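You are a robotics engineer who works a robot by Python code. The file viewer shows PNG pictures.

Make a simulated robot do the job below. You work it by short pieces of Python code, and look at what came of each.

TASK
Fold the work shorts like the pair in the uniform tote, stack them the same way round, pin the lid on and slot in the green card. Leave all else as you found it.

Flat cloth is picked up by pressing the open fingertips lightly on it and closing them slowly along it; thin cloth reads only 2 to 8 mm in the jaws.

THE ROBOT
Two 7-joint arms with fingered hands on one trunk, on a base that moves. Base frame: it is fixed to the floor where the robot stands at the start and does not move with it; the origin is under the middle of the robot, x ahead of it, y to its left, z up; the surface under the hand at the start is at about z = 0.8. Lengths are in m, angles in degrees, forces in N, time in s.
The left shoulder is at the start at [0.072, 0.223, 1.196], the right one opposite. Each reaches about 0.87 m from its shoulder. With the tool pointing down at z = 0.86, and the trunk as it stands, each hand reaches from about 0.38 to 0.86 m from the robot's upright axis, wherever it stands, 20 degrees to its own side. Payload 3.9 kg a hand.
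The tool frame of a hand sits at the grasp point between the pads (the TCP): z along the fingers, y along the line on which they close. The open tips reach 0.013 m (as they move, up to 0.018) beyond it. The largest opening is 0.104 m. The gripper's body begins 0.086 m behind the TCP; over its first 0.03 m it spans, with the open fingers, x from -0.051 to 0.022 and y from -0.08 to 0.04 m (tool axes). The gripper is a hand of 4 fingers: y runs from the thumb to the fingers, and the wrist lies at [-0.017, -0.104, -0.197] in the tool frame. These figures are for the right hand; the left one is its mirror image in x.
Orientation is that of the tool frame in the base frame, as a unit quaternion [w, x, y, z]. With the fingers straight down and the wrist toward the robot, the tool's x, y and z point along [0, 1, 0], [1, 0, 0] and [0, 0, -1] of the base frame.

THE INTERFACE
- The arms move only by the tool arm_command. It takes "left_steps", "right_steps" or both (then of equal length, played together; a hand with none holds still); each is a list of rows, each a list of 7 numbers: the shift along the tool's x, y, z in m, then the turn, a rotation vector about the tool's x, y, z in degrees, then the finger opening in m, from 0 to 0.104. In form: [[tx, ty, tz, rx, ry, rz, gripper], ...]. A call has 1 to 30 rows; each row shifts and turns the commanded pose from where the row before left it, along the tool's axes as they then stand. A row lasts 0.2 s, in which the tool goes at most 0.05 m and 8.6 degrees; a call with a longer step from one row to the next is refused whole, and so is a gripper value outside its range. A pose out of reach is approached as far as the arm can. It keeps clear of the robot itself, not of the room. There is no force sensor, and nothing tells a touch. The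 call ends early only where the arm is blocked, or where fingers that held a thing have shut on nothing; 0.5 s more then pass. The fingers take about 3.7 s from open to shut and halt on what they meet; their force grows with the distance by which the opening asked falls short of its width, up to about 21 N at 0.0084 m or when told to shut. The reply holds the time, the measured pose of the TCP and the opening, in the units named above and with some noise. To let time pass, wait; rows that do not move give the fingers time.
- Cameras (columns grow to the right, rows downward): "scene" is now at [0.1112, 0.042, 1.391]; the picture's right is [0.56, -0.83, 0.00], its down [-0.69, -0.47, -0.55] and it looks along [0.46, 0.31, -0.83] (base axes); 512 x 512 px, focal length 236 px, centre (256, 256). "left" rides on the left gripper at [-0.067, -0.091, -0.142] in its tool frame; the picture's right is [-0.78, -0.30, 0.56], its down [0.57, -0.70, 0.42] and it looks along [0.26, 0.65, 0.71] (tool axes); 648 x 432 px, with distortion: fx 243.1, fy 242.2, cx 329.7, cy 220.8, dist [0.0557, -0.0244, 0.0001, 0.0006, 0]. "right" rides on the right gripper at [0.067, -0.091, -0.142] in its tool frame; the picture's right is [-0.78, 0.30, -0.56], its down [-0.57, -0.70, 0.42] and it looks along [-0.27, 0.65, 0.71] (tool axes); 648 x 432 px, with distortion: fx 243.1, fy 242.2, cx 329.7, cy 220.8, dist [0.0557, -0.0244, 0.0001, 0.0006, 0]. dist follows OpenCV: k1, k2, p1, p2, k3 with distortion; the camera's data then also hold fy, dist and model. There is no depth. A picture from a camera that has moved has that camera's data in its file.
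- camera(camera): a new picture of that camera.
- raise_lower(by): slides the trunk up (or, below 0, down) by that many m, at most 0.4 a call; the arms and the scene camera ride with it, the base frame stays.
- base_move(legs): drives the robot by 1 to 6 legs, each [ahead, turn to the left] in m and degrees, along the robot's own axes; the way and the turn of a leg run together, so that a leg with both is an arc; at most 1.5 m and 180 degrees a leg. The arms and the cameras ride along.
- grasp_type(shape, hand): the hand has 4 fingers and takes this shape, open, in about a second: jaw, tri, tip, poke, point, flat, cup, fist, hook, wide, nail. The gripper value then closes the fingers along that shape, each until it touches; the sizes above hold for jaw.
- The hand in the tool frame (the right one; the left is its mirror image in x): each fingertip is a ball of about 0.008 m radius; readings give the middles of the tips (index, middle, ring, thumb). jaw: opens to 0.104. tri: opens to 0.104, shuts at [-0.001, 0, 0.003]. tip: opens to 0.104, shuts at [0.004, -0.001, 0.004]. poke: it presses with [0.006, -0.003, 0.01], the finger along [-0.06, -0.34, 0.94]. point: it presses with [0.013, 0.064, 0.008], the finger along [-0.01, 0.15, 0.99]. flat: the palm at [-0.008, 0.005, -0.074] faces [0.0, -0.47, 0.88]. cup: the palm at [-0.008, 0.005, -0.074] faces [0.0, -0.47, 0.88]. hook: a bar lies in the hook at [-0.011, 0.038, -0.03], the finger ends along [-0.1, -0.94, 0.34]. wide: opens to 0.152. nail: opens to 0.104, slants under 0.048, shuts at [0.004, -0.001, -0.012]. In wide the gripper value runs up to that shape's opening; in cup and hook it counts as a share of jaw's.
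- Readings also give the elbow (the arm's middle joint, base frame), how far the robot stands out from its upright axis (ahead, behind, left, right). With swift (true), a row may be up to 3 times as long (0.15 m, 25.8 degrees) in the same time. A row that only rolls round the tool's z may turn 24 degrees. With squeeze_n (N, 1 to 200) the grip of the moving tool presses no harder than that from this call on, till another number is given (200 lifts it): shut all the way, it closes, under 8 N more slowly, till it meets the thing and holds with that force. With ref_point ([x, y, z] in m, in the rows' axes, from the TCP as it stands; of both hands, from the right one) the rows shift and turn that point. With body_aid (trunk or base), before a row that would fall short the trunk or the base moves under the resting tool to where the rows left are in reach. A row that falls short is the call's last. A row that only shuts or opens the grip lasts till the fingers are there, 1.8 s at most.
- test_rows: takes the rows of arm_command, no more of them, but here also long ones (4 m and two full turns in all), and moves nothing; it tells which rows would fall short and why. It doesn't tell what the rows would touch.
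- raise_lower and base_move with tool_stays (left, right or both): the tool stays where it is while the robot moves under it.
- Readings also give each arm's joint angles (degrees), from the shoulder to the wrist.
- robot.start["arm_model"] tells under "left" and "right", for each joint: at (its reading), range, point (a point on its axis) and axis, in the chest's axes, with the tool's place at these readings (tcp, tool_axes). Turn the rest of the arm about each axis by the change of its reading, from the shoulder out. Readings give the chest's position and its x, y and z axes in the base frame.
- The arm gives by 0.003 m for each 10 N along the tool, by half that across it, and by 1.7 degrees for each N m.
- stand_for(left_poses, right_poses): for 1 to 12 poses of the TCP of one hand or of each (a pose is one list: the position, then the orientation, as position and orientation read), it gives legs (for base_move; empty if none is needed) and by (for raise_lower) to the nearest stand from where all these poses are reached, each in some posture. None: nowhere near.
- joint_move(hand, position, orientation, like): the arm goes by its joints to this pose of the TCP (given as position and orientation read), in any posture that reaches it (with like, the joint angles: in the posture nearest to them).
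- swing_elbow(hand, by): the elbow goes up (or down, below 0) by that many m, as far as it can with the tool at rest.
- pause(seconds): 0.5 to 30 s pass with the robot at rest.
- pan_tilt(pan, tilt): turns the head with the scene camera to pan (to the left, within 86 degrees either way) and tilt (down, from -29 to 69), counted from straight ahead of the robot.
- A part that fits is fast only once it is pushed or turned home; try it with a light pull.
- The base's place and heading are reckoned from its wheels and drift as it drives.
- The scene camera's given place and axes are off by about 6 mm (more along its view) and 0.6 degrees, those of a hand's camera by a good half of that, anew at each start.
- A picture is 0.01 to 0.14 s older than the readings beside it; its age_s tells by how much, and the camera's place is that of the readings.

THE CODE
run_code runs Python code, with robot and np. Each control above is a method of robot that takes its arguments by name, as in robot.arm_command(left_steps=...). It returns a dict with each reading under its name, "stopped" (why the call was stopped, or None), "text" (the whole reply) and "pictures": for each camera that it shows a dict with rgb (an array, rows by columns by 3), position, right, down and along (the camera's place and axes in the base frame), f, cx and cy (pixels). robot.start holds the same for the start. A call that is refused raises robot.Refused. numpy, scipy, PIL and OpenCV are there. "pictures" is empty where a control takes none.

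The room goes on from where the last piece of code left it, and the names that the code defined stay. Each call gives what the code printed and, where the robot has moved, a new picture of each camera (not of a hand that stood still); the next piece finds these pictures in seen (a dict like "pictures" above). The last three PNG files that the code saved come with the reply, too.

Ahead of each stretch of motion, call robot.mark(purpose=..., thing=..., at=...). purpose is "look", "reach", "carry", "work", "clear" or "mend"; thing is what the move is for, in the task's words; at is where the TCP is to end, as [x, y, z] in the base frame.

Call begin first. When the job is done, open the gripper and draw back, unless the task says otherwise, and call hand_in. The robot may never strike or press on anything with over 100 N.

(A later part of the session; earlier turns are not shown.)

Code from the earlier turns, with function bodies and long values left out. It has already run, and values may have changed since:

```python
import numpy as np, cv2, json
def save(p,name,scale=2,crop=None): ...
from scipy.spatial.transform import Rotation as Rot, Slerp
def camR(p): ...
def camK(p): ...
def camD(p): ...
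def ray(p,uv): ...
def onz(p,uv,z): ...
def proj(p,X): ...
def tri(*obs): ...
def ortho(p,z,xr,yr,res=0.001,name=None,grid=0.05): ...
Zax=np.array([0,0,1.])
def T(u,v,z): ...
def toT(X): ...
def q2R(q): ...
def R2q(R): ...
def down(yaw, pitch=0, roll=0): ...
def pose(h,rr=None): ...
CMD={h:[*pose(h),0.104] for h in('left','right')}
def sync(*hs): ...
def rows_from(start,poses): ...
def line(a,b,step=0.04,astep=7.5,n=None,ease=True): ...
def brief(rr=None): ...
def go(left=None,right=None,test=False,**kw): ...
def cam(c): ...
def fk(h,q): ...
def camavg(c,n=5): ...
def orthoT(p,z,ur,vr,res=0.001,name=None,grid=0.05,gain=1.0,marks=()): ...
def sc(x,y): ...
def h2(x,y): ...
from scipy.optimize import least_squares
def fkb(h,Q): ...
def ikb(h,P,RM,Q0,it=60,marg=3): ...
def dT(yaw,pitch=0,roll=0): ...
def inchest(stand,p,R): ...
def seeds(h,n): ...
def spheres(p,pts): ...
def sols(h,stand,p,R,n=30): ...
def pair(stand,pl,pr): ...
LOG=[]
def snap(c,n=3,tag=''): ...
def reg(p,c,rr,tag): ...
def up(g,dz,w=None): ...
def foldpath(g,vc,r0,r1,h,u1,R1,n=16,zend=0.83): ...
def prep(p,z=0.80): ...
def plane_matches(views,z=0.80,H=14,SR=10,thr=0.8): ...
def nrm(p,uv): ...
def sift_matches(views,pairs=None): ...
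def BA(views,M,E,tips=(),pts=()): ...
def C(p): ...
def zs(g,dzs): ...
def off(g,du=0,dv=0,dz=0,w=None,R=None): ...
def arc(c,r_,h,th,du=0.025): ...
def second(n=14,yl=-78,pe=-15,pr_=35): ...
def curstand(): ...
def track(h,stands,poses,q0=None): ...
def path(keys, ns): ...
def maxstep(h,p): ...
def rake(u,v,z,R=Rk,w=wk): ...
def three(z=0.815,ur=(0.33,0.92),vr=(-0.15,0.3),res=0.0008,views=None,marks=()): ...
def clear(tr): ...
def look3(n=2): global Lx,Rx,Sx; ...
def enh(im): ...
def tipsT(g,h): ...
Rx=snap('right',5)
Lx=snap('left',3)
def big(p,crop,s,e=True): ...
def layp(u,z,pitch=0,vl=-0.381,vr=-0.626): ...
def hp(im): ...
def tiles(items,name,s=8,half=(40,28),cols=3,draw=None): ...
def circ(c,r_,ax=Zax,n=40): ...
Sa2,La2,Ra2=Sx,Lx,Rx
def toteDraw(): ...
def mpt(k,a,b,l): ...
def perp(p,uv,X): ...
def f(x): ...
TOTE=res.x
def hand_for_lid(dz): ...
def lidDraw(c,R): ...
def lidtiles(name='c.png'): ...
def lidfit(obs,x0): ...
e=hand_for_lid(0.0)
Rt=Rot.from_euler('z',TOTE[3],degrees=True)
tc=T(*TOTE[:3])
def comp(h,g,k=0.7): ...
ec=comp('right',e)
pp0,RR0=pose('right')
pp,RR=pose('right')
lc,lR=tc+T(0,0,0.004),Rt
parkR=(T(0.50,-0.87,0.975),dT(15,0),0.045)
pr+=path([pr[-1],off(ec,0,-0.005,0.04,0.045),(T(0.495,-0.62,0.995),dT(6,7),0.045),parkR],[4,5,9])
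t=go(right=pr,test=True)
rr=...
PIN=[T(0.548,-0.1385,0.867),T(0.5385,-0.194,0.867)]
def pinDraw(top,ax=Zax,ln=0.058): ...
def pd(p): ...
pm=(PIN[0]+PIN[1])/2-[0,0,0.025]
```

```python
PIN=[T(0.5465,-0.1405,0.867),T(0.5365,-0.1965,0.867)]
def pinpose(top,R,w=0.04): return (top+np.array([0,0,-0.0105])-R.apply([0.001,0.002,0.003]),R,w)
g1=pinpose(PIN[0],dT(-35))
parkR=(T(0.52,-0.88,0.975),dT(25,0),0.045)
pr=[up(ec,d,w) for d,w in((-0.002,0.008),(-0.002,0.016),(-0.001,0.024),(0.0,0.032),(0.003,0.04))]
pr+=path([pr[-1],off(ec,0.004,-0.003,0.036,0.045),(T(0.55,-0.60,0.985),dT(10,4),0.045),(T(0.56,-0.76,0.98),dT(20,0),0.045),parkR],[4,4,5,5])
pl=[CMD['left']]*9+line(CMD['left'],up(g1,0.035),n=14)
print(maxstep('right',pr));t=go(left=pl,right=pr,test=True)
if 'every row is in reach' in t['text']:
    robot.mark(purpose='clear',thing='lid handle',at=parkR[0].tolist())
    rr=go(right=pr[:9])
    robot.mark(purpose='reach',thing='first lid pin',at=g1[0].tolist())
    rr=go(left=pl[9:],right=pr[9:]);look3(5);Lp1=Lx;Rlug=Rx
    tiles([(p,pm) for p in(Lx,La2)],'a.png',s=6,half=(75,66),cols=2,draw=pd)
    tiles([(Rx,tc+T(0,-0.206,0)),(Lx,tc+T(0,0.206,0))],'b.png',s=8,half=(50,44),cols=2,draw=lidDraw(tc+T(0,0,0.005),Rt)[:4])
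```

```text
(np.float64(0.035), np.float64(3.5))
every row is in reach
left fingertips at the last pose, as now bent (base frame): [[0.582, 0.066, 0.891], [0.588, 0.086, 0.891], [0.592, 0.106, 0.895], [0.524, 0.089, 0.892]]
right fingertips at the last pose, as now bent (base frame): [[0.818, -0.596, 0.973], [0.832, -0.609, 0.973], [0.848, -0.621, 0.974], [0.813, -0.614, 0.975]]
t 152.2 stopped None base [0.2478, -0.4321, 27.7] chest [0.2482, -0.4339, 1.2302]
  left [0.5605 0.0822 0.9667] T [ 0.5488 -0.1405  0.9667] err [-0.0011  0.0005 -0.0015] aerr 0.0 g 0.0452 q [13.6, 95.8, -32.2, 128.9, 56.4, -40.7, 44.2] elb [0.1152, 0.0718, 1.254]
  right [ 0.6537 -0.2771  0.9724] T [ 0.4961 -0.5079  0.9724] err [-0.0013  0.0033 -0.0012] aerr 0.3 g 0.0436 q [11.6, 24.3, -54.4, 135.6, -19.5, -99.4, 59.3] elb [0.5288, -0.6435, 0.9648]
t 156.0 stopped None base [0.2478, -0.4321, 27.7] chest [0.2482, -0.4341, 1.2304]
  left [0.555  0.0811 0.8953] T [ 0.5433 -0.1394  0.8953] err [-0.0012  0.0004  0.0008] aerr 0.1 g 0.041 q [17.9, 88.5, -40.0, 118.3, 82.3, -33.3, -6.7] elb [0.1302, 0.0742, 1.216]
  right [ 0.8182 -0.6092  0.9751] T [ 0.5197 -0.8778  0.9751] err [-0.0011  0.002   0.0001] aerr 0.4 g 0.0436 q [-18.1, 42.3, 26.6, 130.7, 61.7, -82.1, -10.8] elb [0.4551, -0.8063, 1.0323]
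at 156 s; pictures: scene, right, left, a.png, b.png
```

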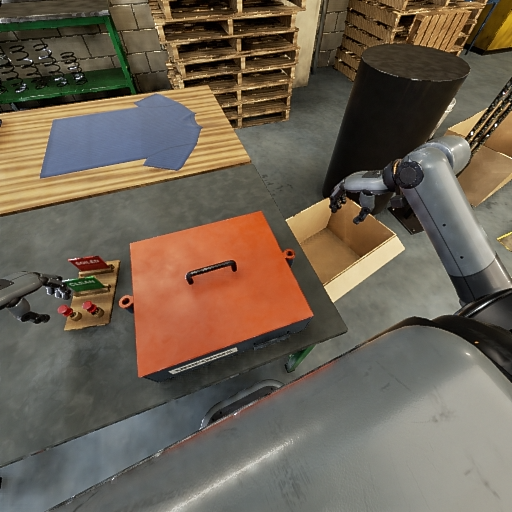

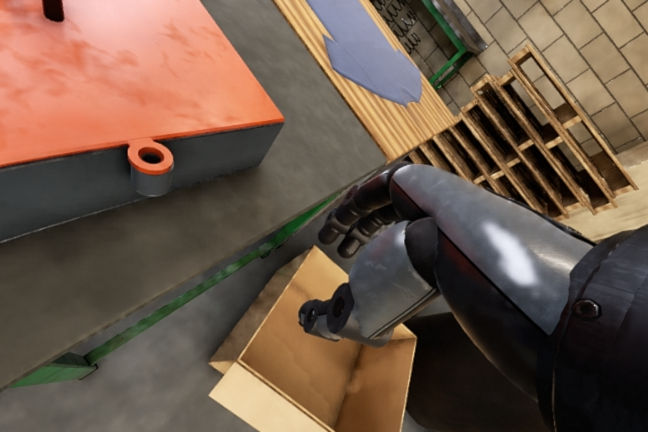

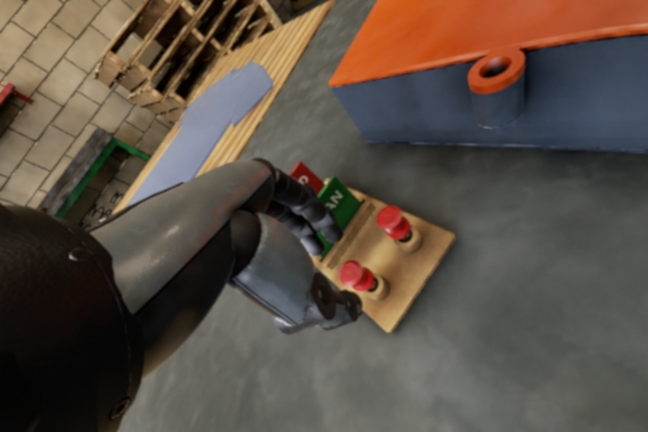

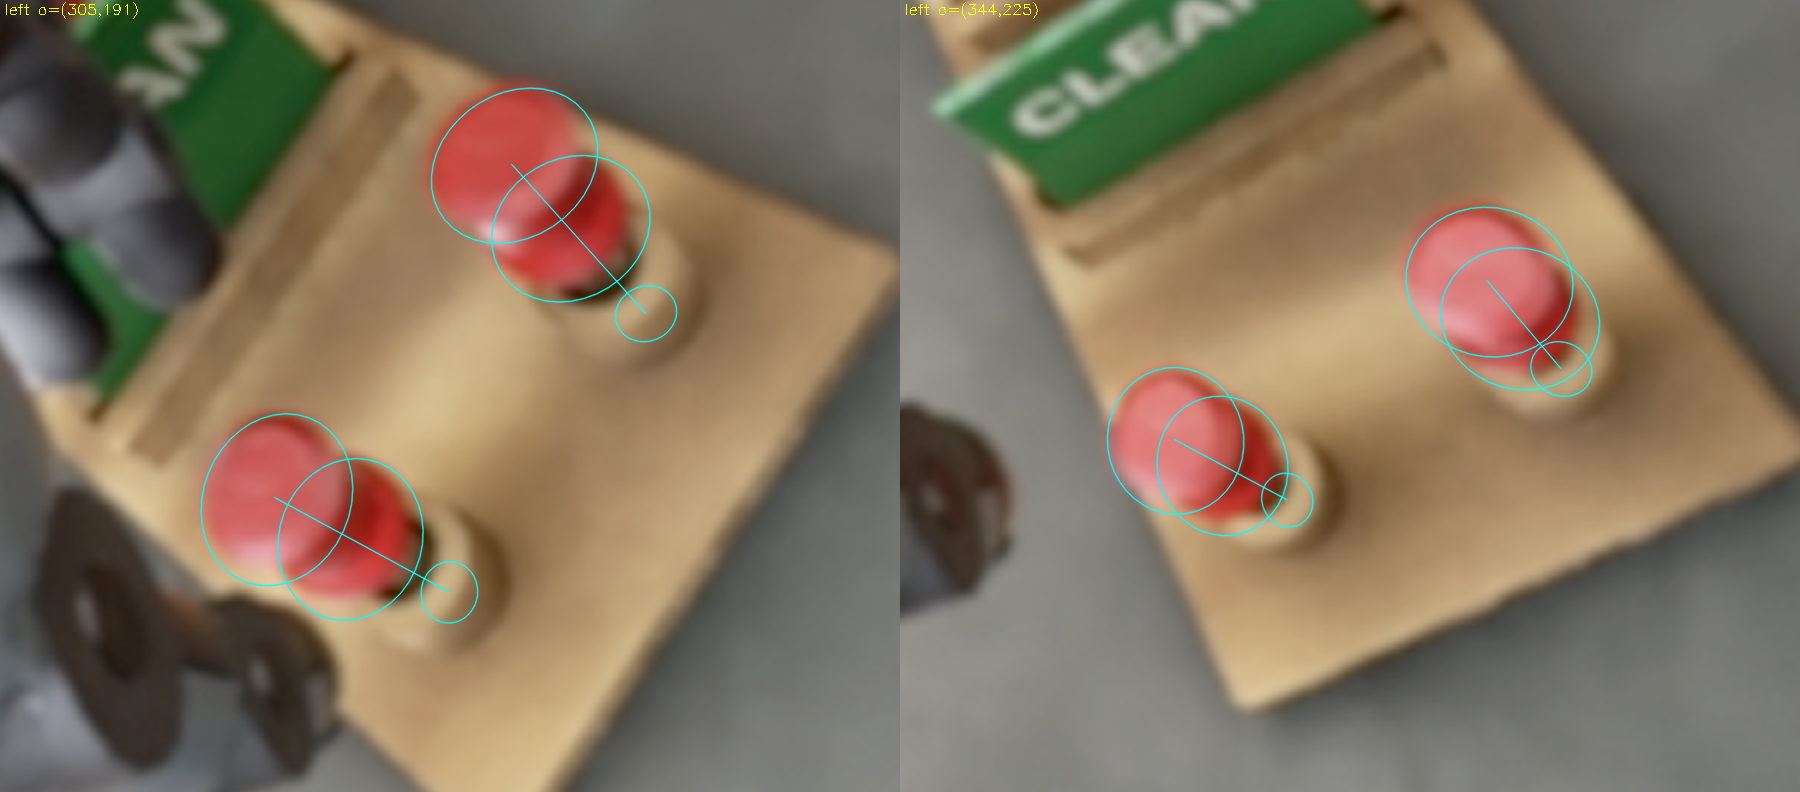

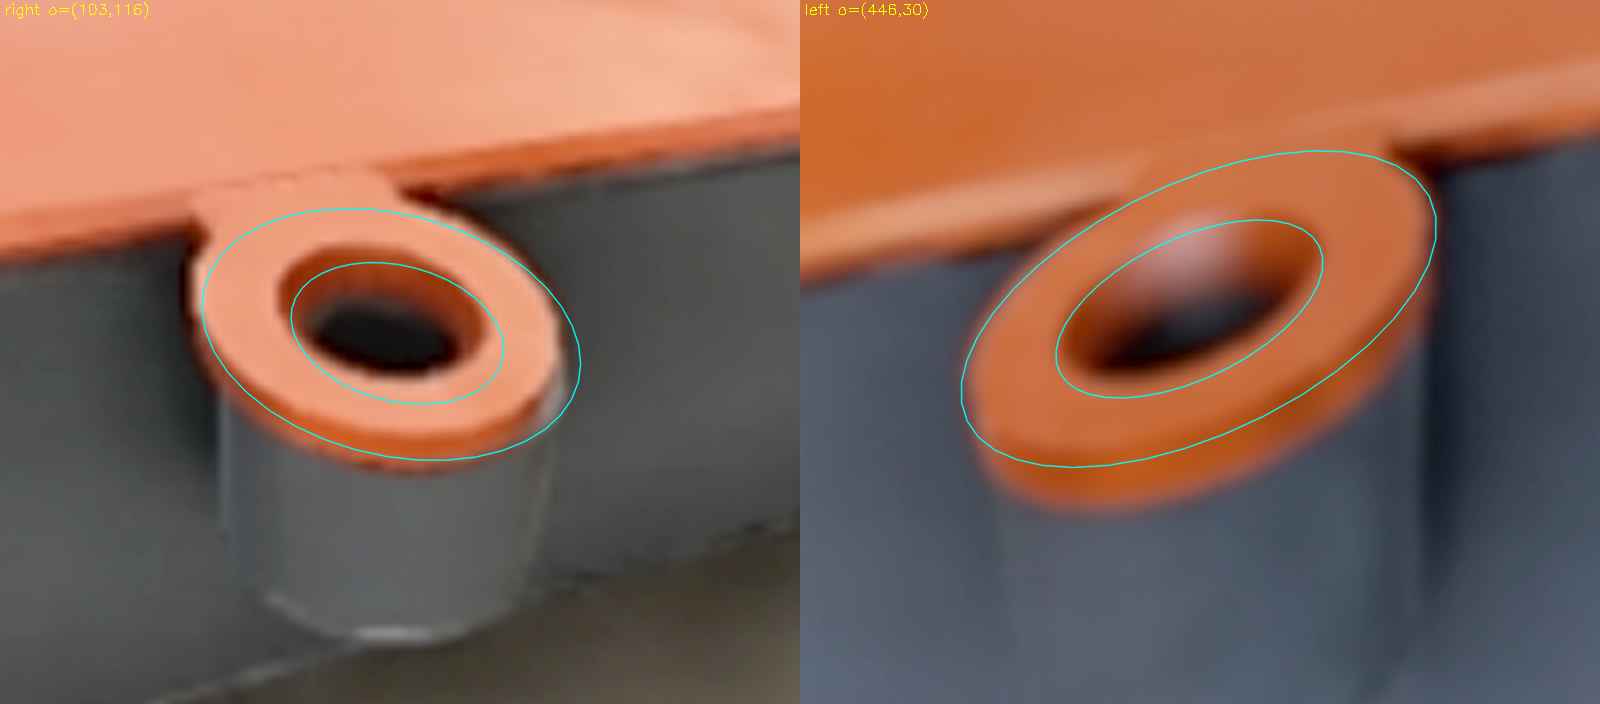

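```python
PIN=[T(0.547,-0.1405,0.867),T(0.538,-0.1965,0.867)]
g1=comp('left',pinpose(PIN[0],dT(-35)),0.5)
rr=go(left=zs(g1,[0.026,0.016,0.008,0.003,0])+[up(g1,0,w) for w in(0.034,0.028,0.023,0.018,0.012,0.0,0.0)],squeeze_n=10)
print(rr['left_fingertips']);Lg=snap('left',3)
robot.mark(purpose='carry',thing='first lid pin',at=(tc+T(0,0.206,0.018)).tolist())
if rr['left_gripper_width']>0.008:
    rr=go(left=[up(g1,d,0) for d in(0.004,0.012,0.024,0.04,0.06,0.08,0.097,0.108)])
    print(rr['left_fingertips']);look3(5)
pp,RR=pose('left')
tiles([(Lg,pose('left',Lg['r'])[0]),(Lx,pp)],'a.png',s=8,half=(60,50),cols=2,draw=lambda p:pinDraw(pose('left',p['r'])[0]+RR.apply([0.001,0.002,-0.0075])))
```

```text
t 160.7 stopped None base [0.2478, -0.4321, 27.7] chest [0.2482, -0.434, 1.2304]
  left [0.5556 0.081  0.8602] T [ 0.5438 -0.1397  0.8602] err [-0.0017  0.0003  0.0011] aerr 0.2 g 0.0185 q [17.0, 83.9, -42.6, 114.9, 78.1, -31.8, -7.4] elb [0.135, 0.0744, 1.1901]
  right [ 0.8181 -0.6091  0.9752] T [ 0.5197 -0.8776  0.9752] err [-0.0012  0.0021  0.0002] aerr 0.4 g 0.0436 q [-18.1, 42.3, 26.6, 130.7, 61.7, -82.1, -10.8] elb [0.4551, -0.8063, 1.0323]
[[-0.008, 0.0183, 0.0037], [0.011, 0.0168, 0.0025], [0.0305, 0.0127, -0.0001], [0.0002, -0.0148, 0.0018]]
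t 162.8 stopped None base [0.2478, -0.4321, 27.7] chest [0.2482, -0.434, 1.2304]
  left [0.5557 0.0804 0.9683] T [ 0.5437 -0.1403  0.9683] err [-0.0016 -0.0003  0.0012] aerr 0.2 g 0.0188 q [19.7, 96.8, -32.9, 122.6, 93.4, -37.4, -7.5] elb [0.1219, 0.0719, 1.2618]
  right [ 0.8181 -0.6091  0.9752] T [ 0.5197 -0.8776  0.9752] err [-0.0012  0.0021  0.0002] aerr 0.3 g 0.0436 q [-18.1, 42.3, 26.6, 130.7, 61.7, -82.1, -10.8] elb [0.4551, -0.8063, 1.0323]
[[-0.008, 0.0183, 0.0037], [0.0108, 0.0156, 0.0031], [0.0296, 0.0125, 0.0002], [0.0004, -0.0136, 0.002]]
at 163 s; pictures: scene, left, a.png
```

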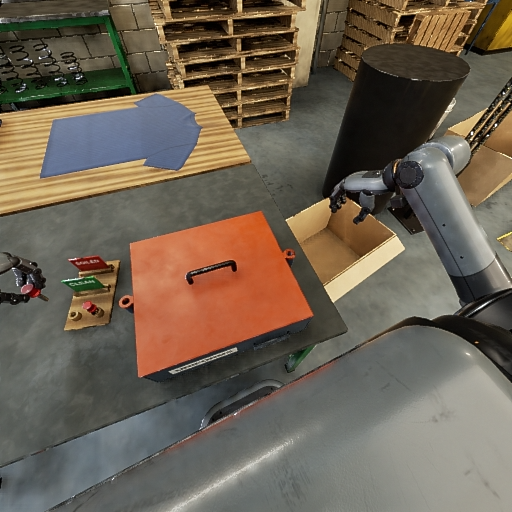

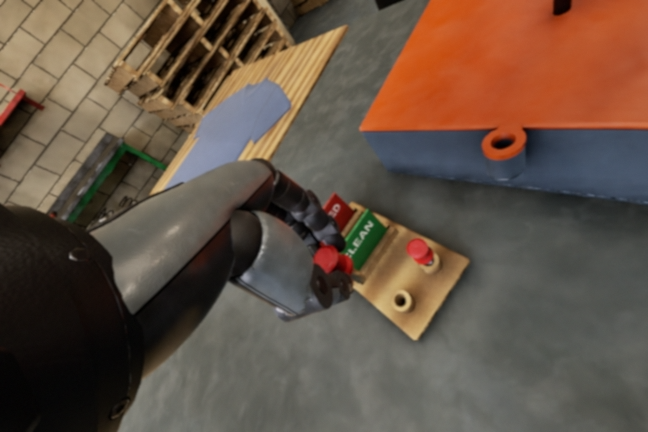

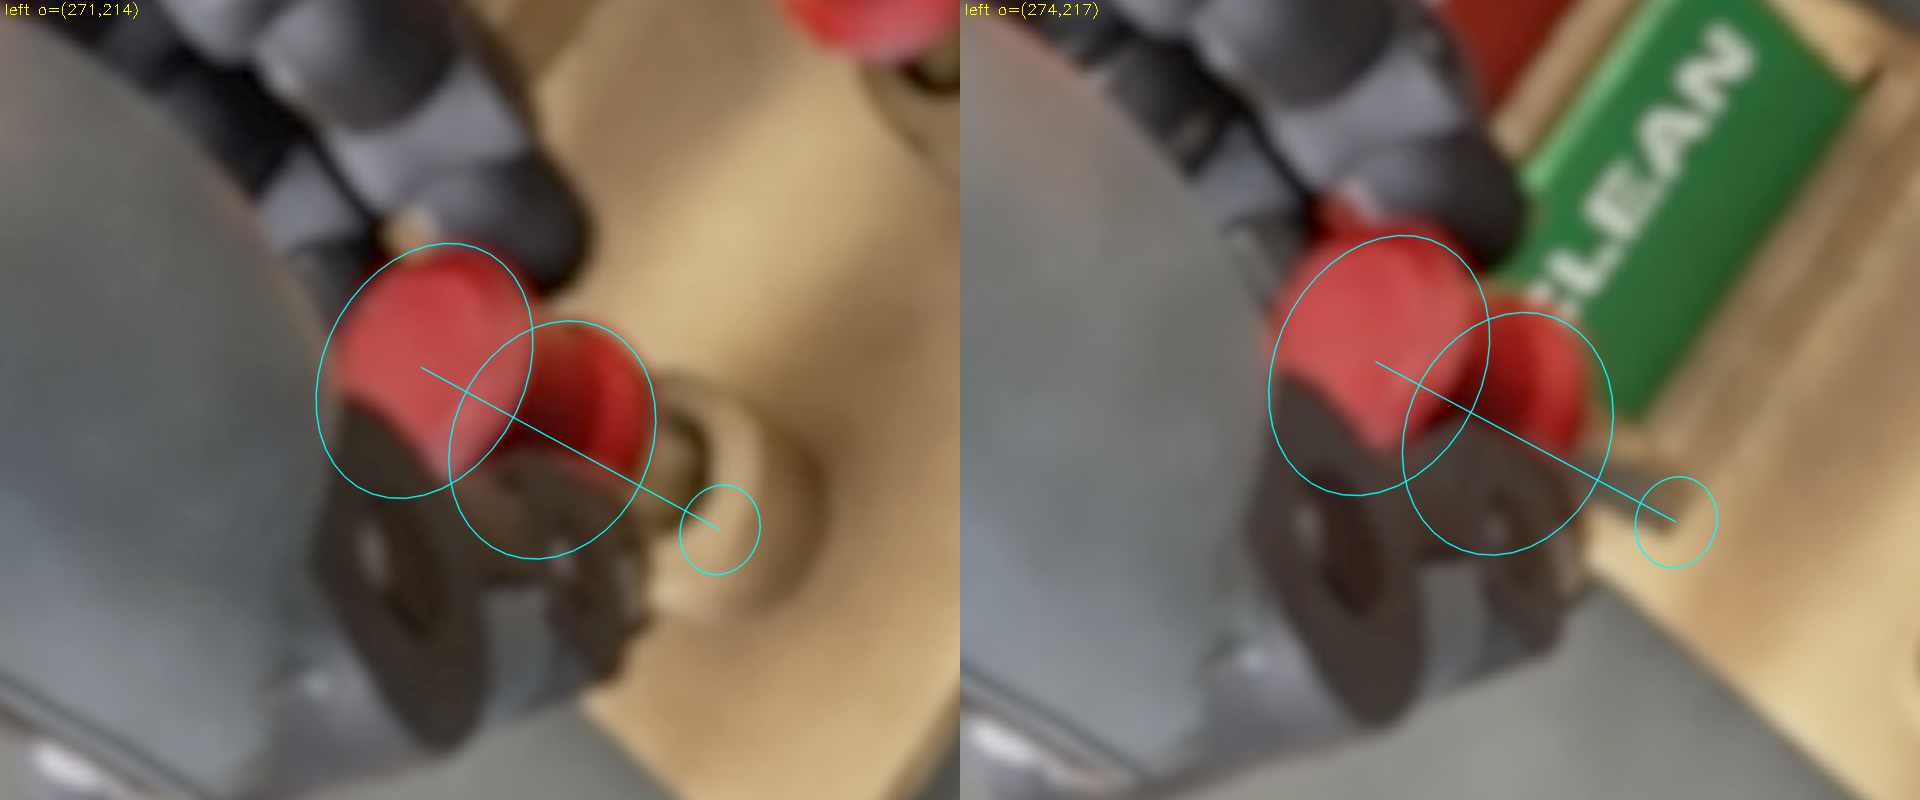

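```python
EARL=tc+Rt.apply(T(0,0.206,0.005));EARR=tc+Rt.apply(T(0,-0.206,0.005))
tipT=np.array([0.0,0.0035,0.05])
Rp=dT(-35)
hov=comp('left',(EARL+[0,0,0.008]-Rp.apply(tipT),Rp,0.0),0.6)
pl=path([CMD['left'],off(hov,0.018,0.05,0.014),hov],[7,6])
t=go(left=pl+[up(hov,-0.045)],test=True)
if 'every row is in reach' in t['text']:
    rr=go(left=pl);look3(8)
def earDraw(c): return [circ(c,0.0087),circ(c-[0,0,0.005],0.007)]
def pinview(ear,views,ss):
    pp,RR=pose('left');tip=pp+RR.apply(tipT);top=pp+RR.apply(topT);ax=(top-tip)/np.linalg.norm(top-tip)
    dr=[circ(top,0.011,ax),circ(tip,0.004,ax),np.array([top,tip])]+earDraw(ear)
    for p,s,nm in zip(views,ss,('a.png','b.png','c.png')): tiles([(p,(top+ear)/2)],nm,s=s,half=(480//s,400//s),cols=1,draw=dr)
    print('tip-ear',toT(tip-ear))
topT=np.array([0.0,0.0035,-0.0075])
pinview(EARL,[Lx,Sx],[9,16])
```

```text
every row is in reach
left fingertips at the last pose, as now bent (base frame): [[0.586, -0.099, 0.913], [0.588, -0.08, 0.914], [0.588, -0.06, 0.917], [0.556, -0.084, 0.915]]
t 165.7 stopped None base [0.2478, -0.4321, 27.7] chest [0.2477, -0.4338, 1.2293]
  left [ 0.5704 -0.0871  0.9645] T [ 0.4926 -0.3005  0.9645] err [-0.0008  0.0009  0.0025] aerr 0.2 g 0.0188 q [22.0, 83.8, -41.0, 142.7, 52.5, -48.7, 31.6] elb [0.1469, 0.0801, 1.1966]
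  right [ 0.8182 -0.6092  0.9751] T [ 0.5197 -0.8778  0.9751] err [-0.0011  0.002   0.0001] aerr 0.4 g 0.0436 q [-17.7, 41.9, 26.8, 130.8, 61.5, -82.7, -10.9] elb [0.4554, -0.8069, 1.0284]
tip-ear [0.0006 0.001  0.0098]
at 166 s; pictures: scene, left, a.png, b.png
```

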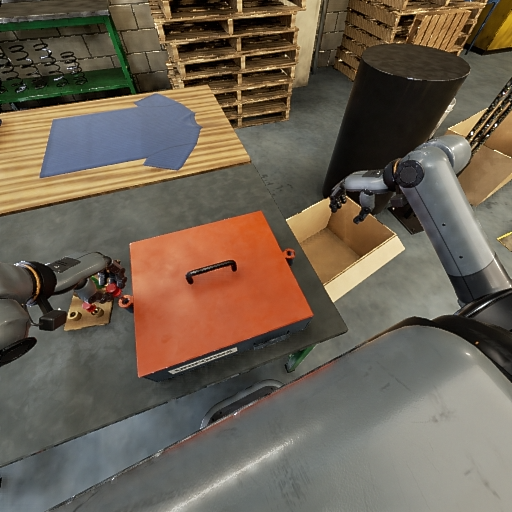

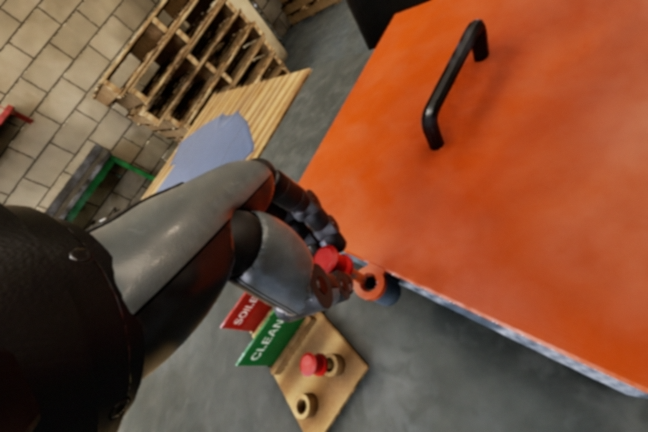

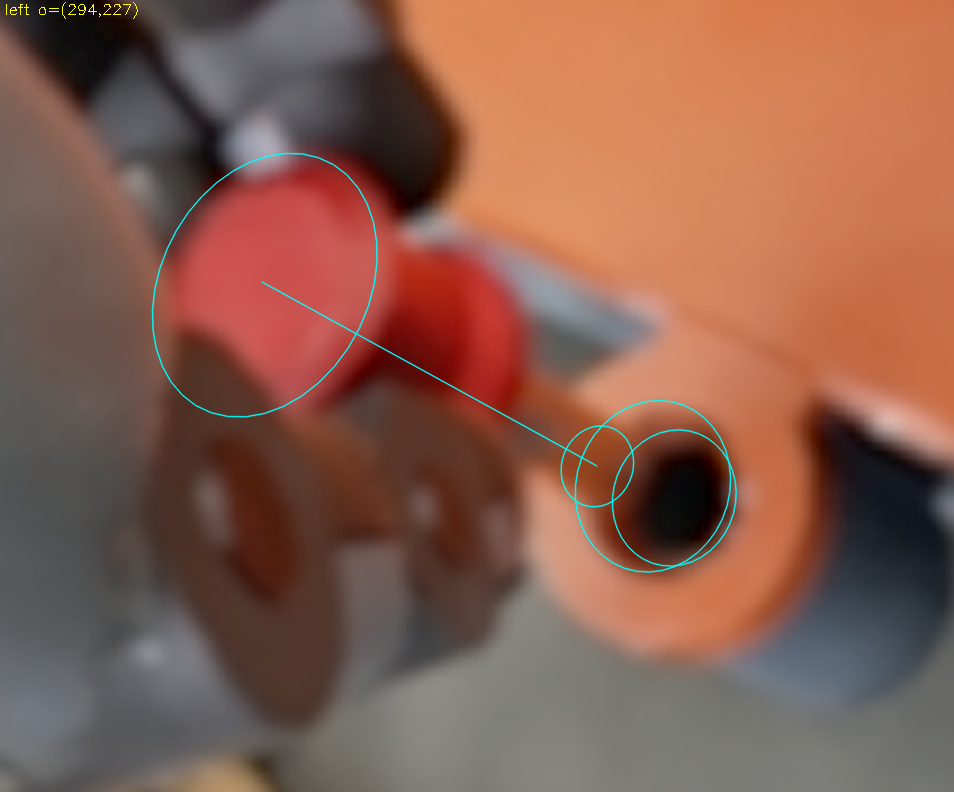

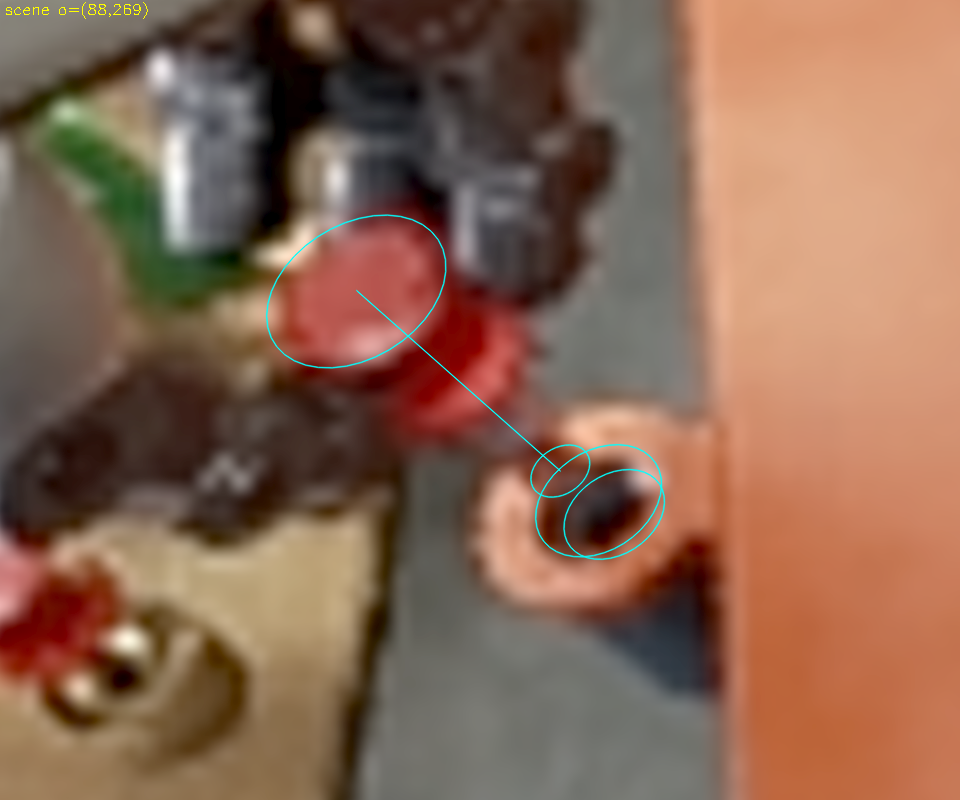

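```python
robot.mark(purpose='work',thing='first lid pin into the left lug',at=(EARL+[0,0,0.013]).tolist())
h2_=off(hov,-0.001,-0.001,0)
rr=go(left=zs(h2_,[-0.003,-0.007,-0.011,-0.015,-0.019,-0.022]));print(rr['left_fingertips']);L1=snap('left',3)
def redc(p,box=(290,225,380,300)):
    x0,y0,x1,y1=box;im=p['rgb'][y0:y1,x0:x1].astype(float);m=(im[...,0]>1.9*im[...,1])&(im[...,0]>110)&(im[...,2]>0.8*im[...,1]);ys,xs=np.nonzero(m);return np.array([xs.mean()+x0,ys.mean()+y0,m.sum()])
print(redc(Lx),redc(L1))
if np.linalg.norm(redc(Lx)[:2]-redc(L1)[:2])<2 and pose('left')[0][2]-CMD['left'][0][2]<0.004:
    rr=go(left=zs(h2_,[-0.027,-0.033,-0.038,-0.042,-0.045,-0.047]));print(rr['left_fingertips'])
look3(4);pinview(EARL,[Lx,Sx],[9,16]);print(redc(Lx))
```

```text
t 167.2 stopped None base [0.2478, -0.4321, 27.7] chest [0.2477, -0.4337, 1.2293]
  left [ 0.5701 -0.0892  0.9411] T [ 0.4915 -0.3023  0.9411] err [-0.0006  0.0001  0.0011] aerr 0.2 g 0.0188 q [20.1, 81.2, -43.3, 141.3, 47.7, -48.0, 31.8] elb [0.1455, 0.0781, 1.1848]
  right [ 0.8182 -0.6091  0.9752] T [ 0.5198 -0.8777  0.9752] err [-0.0011  0.0021  0.0002] aerr 0.4 g 0.0436 q [-17.7, 41.9, 26.8, 130.8, 61.5, -82.7, -10.9] elb [0.4563, -0.8081, 1.0314]
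[[-0.008, 0.0183, 0.0037], [0.0108, 0.0156, 0.0031], [0.0296, 0.0125, 0.0002], [0.0004, -0.0136, 0.002]]
[328.4139 258.1446 505.    ] [327.8865 257.8127 502.    ]
t 168.8 stopped None base [0.2478, -0.4321, 27.7] chest [0.2474, -0.4341, 1.2294]
  left [ 0.5693 -0.0887  0.9182] T [ 0.491  -0.3015  0.9182] err [-0.0014  0.0006  0.0032] aerr 0.3 g 0.0182 q [18.4, 78.6, -45.5, 139.1, 43.6, -47.0, 31.3] elb [0.1441, 0.0742, 1.1664]
  right [ 0.818  -0.6094  0.9752] T [ 0.5195 -0.8779  0.9752] err [-0.0013  0.0018  0.0002] aerr 0.3 g 0.0436 q [-17.7, 41.9, 26.7, 130.8, 61.4, -82.7, -10.9] elb [0.4563, -0.8081, 1.0314]
[[-0.008, 0.0171, 0.004], [0.0113, 0.0165, 0.0035], [0.0296, 0.0125, 0.0002], [0.0004, -0.0136, 0.002]]
tip-ear [-0.001  -0.0001 -0.0365]
[325.1429 257.4026 462.    ]
at 169 s; pictures: scene, left, a.png, b.png
```

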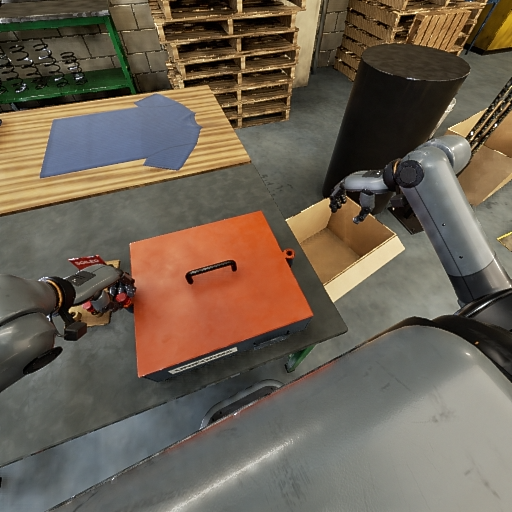

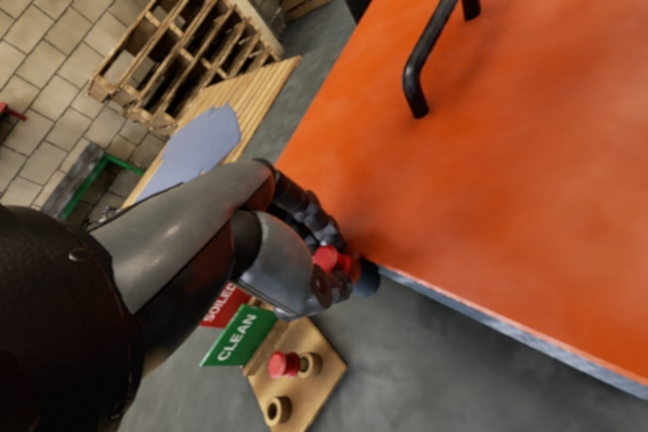

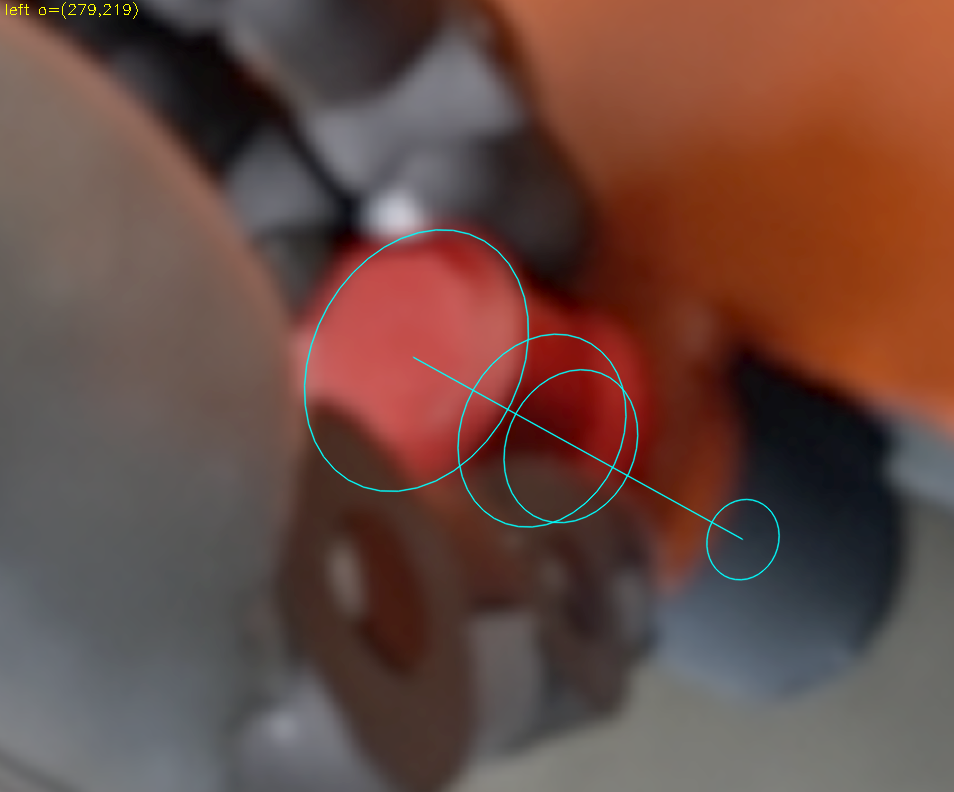

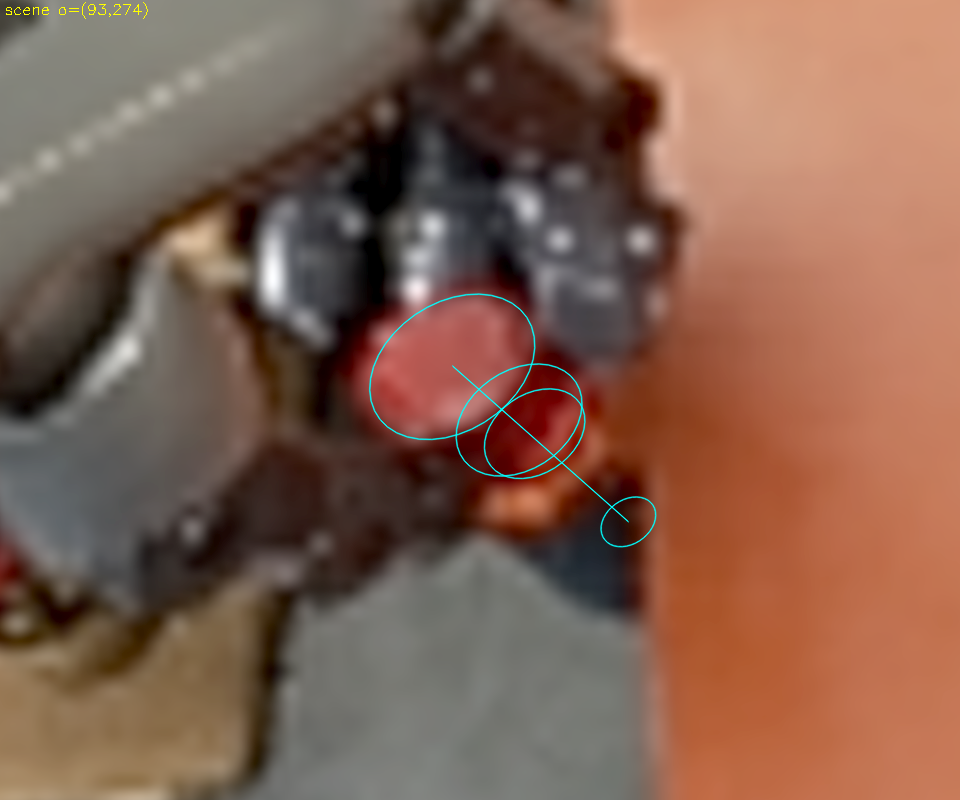

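```python
cur=up(CMD['left'],0.002)
robot.mark(purpose='clear',thing='first lid pin',at=up(cur,0.04)[0].tolist())
g2=comp('left',pinpose(PIN[1],dT(-35)),0.4)
pl=[up(cur,0,w) for w in(0.015,0.024,0.032,0.04)]
p2=path([pl[-1],off(cur,0,0.002,0.036,0.04),up(g2,0.075),up(g2,0.035)],[4,7,4])
t=go(left=pl+p2+[g2],test=True)
if 'every row is in reach' in t['text']:
    rr=go(left=pl)
    robot.mark(purpose='reach',thing='second lid pin',at=g2[0].tolist())
    rr=go(left=p2);look3(5);Lp2=Lx
    tiles([(Lx,PIN[1]),(Lx,EARL)],'a.png',s=8,half=(56,50),cols=2,draw=pinDraw(PIN[1])+pinDraw(EARL+[0,0,0.022])[:2]+earDraw(EARL)[:1])
```

```text
every row is in reach
left fingertips at the last pose, as now bent (base frame): [[0.584, 0.015, 0.855], [0.587, 0.034, 0.855], [0.587, 0.054, 0.859], [0.555, 0.03, 0.857]]
t 171.1 stopped None base [0.2478, -0.4321, 27.7] chest [0.2474, -0.434, 1.2293]
  left [ 0.5691 -0.089   0.9185] T [ 0.4907 -0.3017  0.9185] err [-0.0016  0.0003  0.0015] aerr 0.3 g 0.0429 q [18.5, 78.7, -45.5, 139.1, 43.9, -47.1, 31.2] elb [0.1452, 0.0746, 1.1657]
  right [ 0.818  -0.6093  0.9753] T [ 0.5195 -0.8778  0.9753] err [-0.0013  0.0019  0.0003] aerr 0.3 g 0.0436 q [-17.7, 41.9, 26.8, 130.8, 61.5, -82.7, -10.9] elb [0.4563, -0.8081, 1.0314]
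t 174.5 stopped None base [0.2478, -0.4321, 27.7] chest [0.2477, -0.4336, 1.2293]
  left [0.5691 0.0257 0.8952] T [ 0.5349 -0.1959  0.8952] err [-0.0015  0.0001  0.002 ] aerr 0.4 g 0.0387 q [18.6, 85.3, -42.7, 124.9, 66.7, -35.5, 8.6] elb [0.1345, 0.0776, 1.1975]
  right [ 0.8182 -0.609   0.9752] T [ 0.5198 -0.8776  0.9752] err [-0.0011  0.0022  0.0002] aerr 0.3 g 0.0436 q [-17.7, 41.9, 26.8, 130.8, 61.5, -82.7, -10.9] elb [0.4572, -0.8054, 1.0268]
at 175 s; pictures: scene, left, a.png
```

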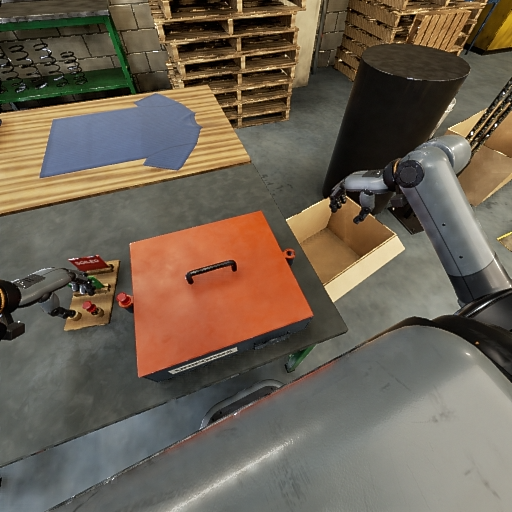

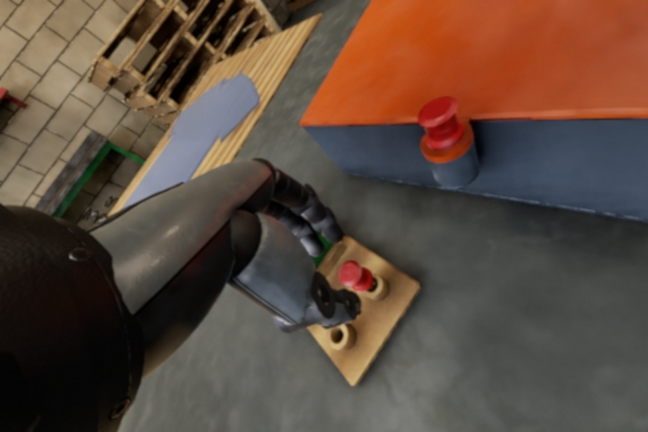

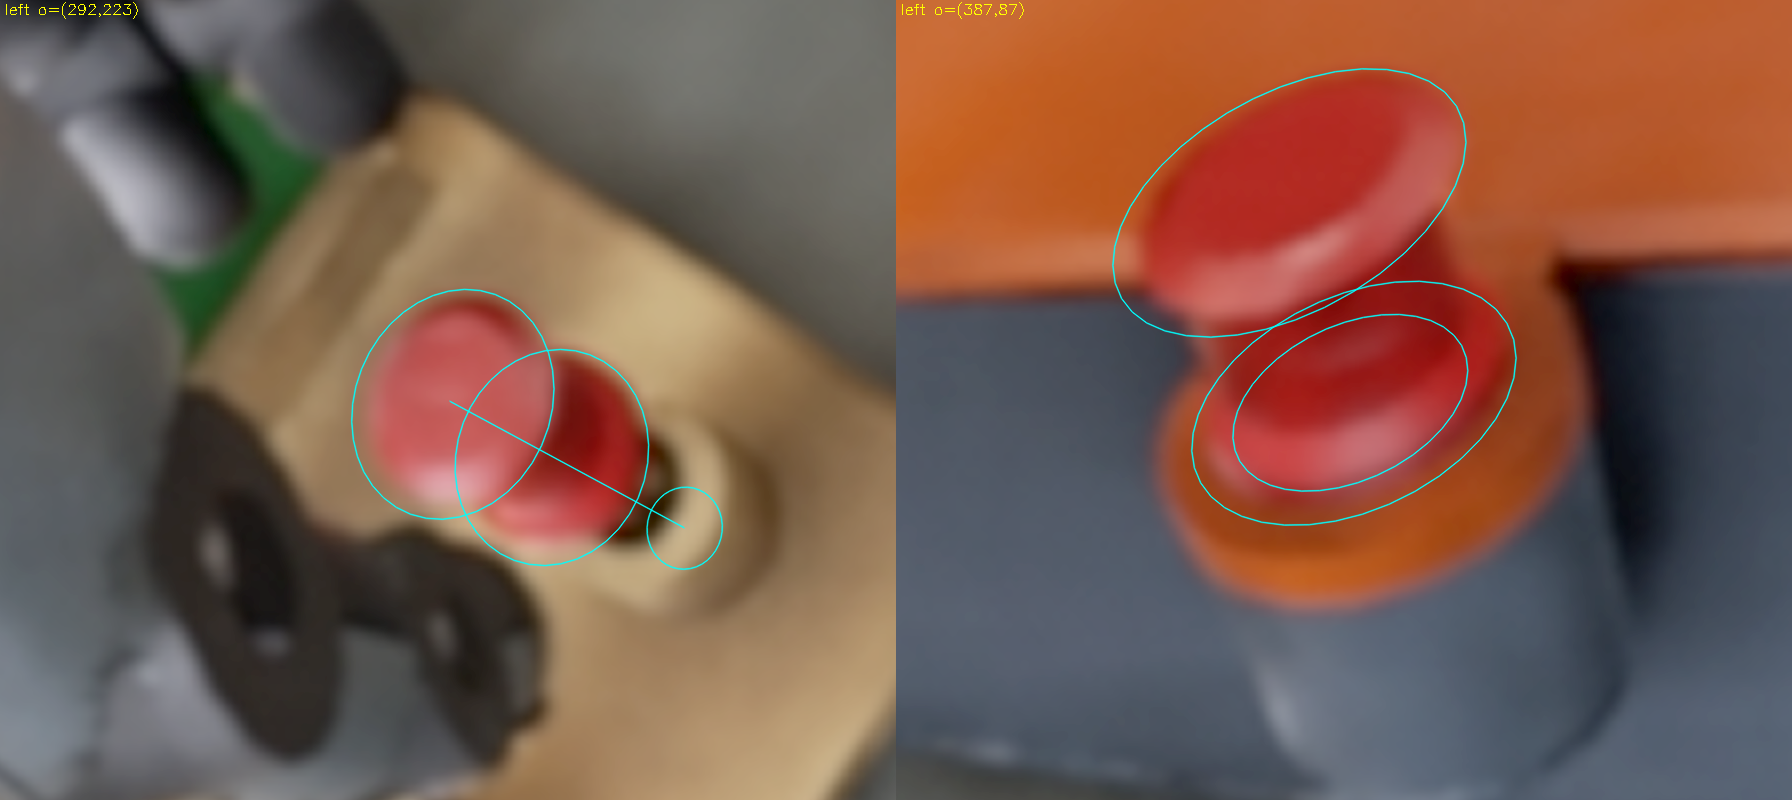

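```python
g2=off(g2,0.0005,0,-0.0003)
rr=go(left=zs(g2,[0.026,0.016,0.008,0.003,0])+[up(g2,0,w) for w in(0.034,0.028,0.023,0.018,0.012,0.0,0.0)],squeeze_n=10)
print(rr['left_fingertips'])
robot.mark(purpose='carry',thing='second lid pin',at=(EARR+[0,0,0.013]).tolist())
Rp=dT(-48);tipT=np.array([-0.0003,0.004,0.05])
hov=(EARR+[0,0,0.009]-Rp.apply(tipT),Rp,0.0)
pl=path([CMD['left'],up(g2,0.03,0),off(g2,0.004,-0.01,0.105,0),(T(0.555,-0.30,0.995),dT(-38),0),(T(0.55,-0.60,0.995),dT(-45),0),off(hov,0.008,0.015,0.012),hov],[4,4,4,8,4,3])
print(maxstep('left',pl));t=go(left=pl+[up(hov,-0.045)],test=True)
if rr['left_gripper_width']>0.012 and 'every row is in reach' in t['text']:
    rr=go(left=pl);print(rr['left_fingertips']);look3(6);pinview(EARR,[Lx,Rx],[9,8]);print(redc(Lx))
```

```text
t 178.1 stopped None base [0.2478, -0.4321, 27.7] chest [0.247, -0.4345, 1.2292]
  left [0.5688 0.0265 0.8587] T [ 0.535  -0.1951  0.8587] err [-0.0022  0.0008  0.0008] aerr 0.3 g 0.0176 q [18.5, 81.1, -46.7, 120.9, 62.1, -33.3, 8.4] elb [0.1425, 0.0762, 1.1788]
  right [ 0.8182 -0.6091  0.9752] T [ 0.5198 -0.8777  0.9752] err [-0.0011  0.0021  0.0002] aerr 0.4 g 0.0436 q [-17.7, 41.8, 26.7, 130.7, 61.4, -82.7, -10.9] elb [0.4567, -0.8043, 1.0291]
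[[-0.0078, 0.0172, 0.0045], [0.0109, 0.016, 0.0039], [0.0292, 0.0122, 0.0008], [-0.0002, -0.0149, 0.0023]]
(np.float64(0.042), np.float64(1.0))
every row is in reach
left fingertips at the last pose, as now bent (base frame): [[0.738, -0.481, 0.913], [0.745, -0.464, 0.913], [0.75, -0.445, 0.917], [0.712, -0.46, 0.915]]
t 184.0 stopped None base [0.2478, -0.4321, 27.7] chest [0.2471, -0.4347, 1.2294]
  left [ 0.7269 -0.4665  0.9635] T [ 0.4906 -0.7109  0.9635] err [-0.0016  0.0008 -0.0002] aerr 0.5 g 0.0142 q [63.2, 9.0, -74.2, 102.6, 34.5, -71.9, 50.8] elb [0.4633, -0.1077, 1.104]
  right [ 0.8183 -0.6093  0.9751] T [ 0.5198 -0.8779  0.9751] err [-0.001   0.0019  0.0001] aerr 0.3 g 0.0436 q [-17.7, 41.8, 26.7, 130.7, 61.4, -82.6, -11.0] elb [0.4567, -0.8043, 1.0291]
[[-0.0087, 0.0159, 0.0044], [0.0111, 0.0154, 0.0031], [0.0298, 0.0103, -0.0002], [0.0002, -0.0156, 0.0031]]
tip-ear [-0.0009  0.0015  0.0088]
[329.2093 255.8488 172.    ]
at 184 s; pictures: scene, left, a.png, b.png
```

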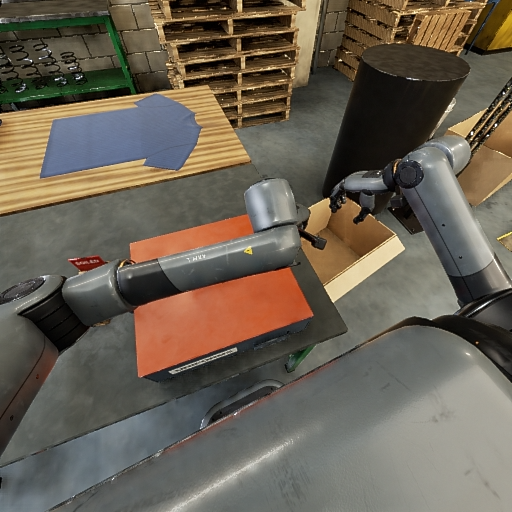

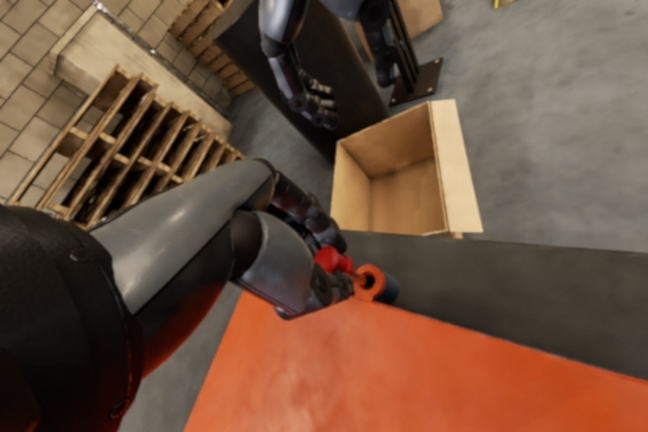

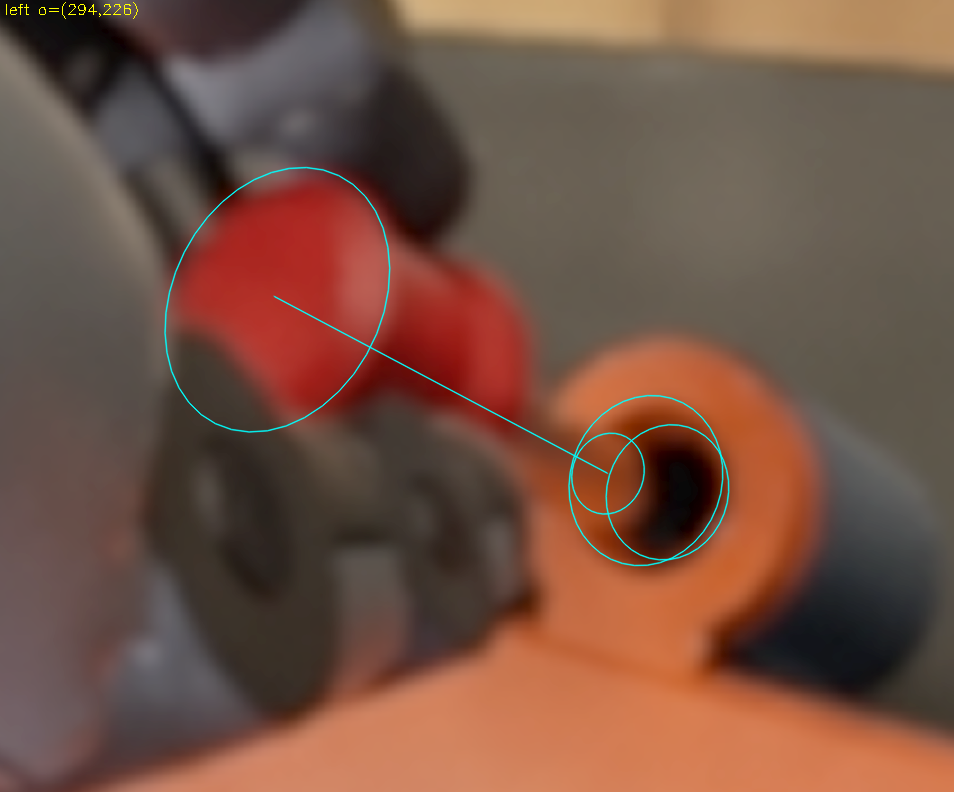

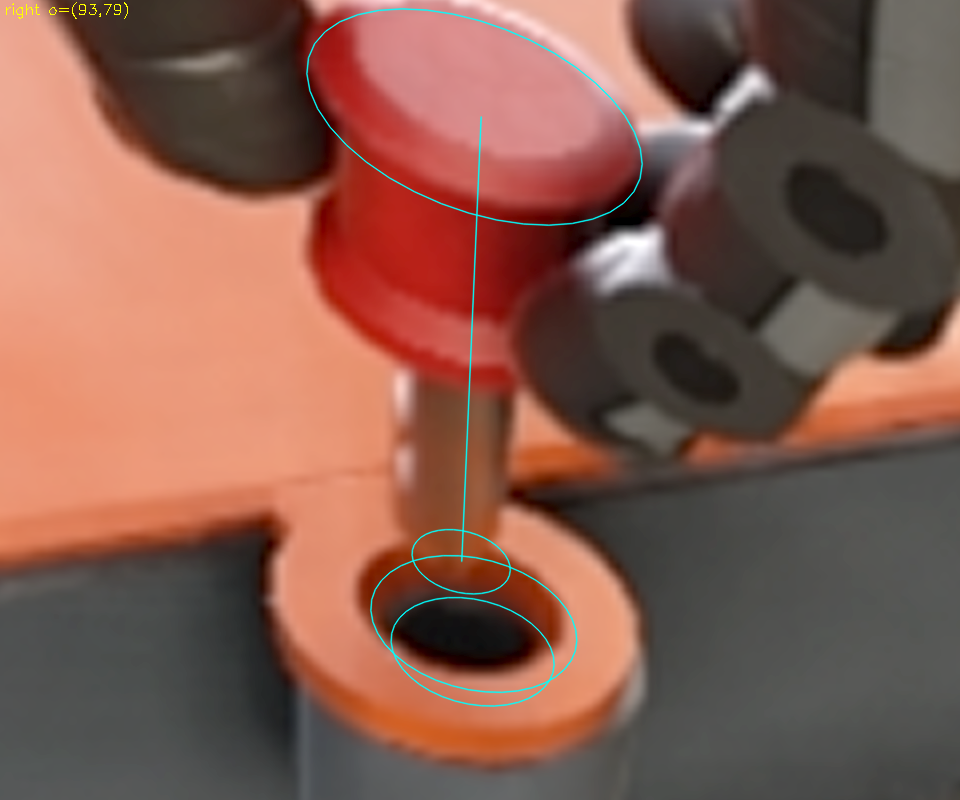

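```python
robot.mark(purpose='work',thing='second lid pin into the right lug',at=(EARR+[0,0,0.013]).tolist())
h2_=off(hov,0.001,-0.0012,0)
rr=go(left=zs(h2_,[-0.003,-0.007,-0.011,-0.015,-0.02,-0.026,-0.032,-0.038,-0.042,-0.045,-0.047]));print(rr['left_fingertips'])
look3(4);pinview(EARR,[Lx,Rx],[9,8])
```

```text
t 186.5 stopped None base [0.2478, -0.4321, 27.7] chest [0.247, -0.435, 1.2295]
  left [ 0.7262 -0.4686  0.9187] T [ 0.4891 -0.7125  0.9187] err [-0.0037 -0.0006  0.002 ] aerr 0.3 g 0.0142 q [60.6, 8.4, -78.5, 98.7, 31.1, -66.8, 51.7] elb [0.4591, -0.1093, 1.0931]
  right [ 0.8182 -0.6095  0.9751] T [ 0.5196 -0.878   0.9751] err [-0.0011  0.0017  0.0001] aerr 0.4 g 0.0436 q [-17.7, 41.8, 26.7, 130.7, 61.4, -82.6, -11.0] elb [0.4567, -0.8043, 1.0291]
[[-0.0087, 0.0159, 0.0044], [0.0111, 0.0154, 0.0031], [0.0298, 0.0103, -0.0002], [-0.0002, -0.0138, 0.0027]]
tip-ear [-0.0026 -0.0003 -0.036 ]
at 186 s; pictures: scene, left, a.png, b.png
```

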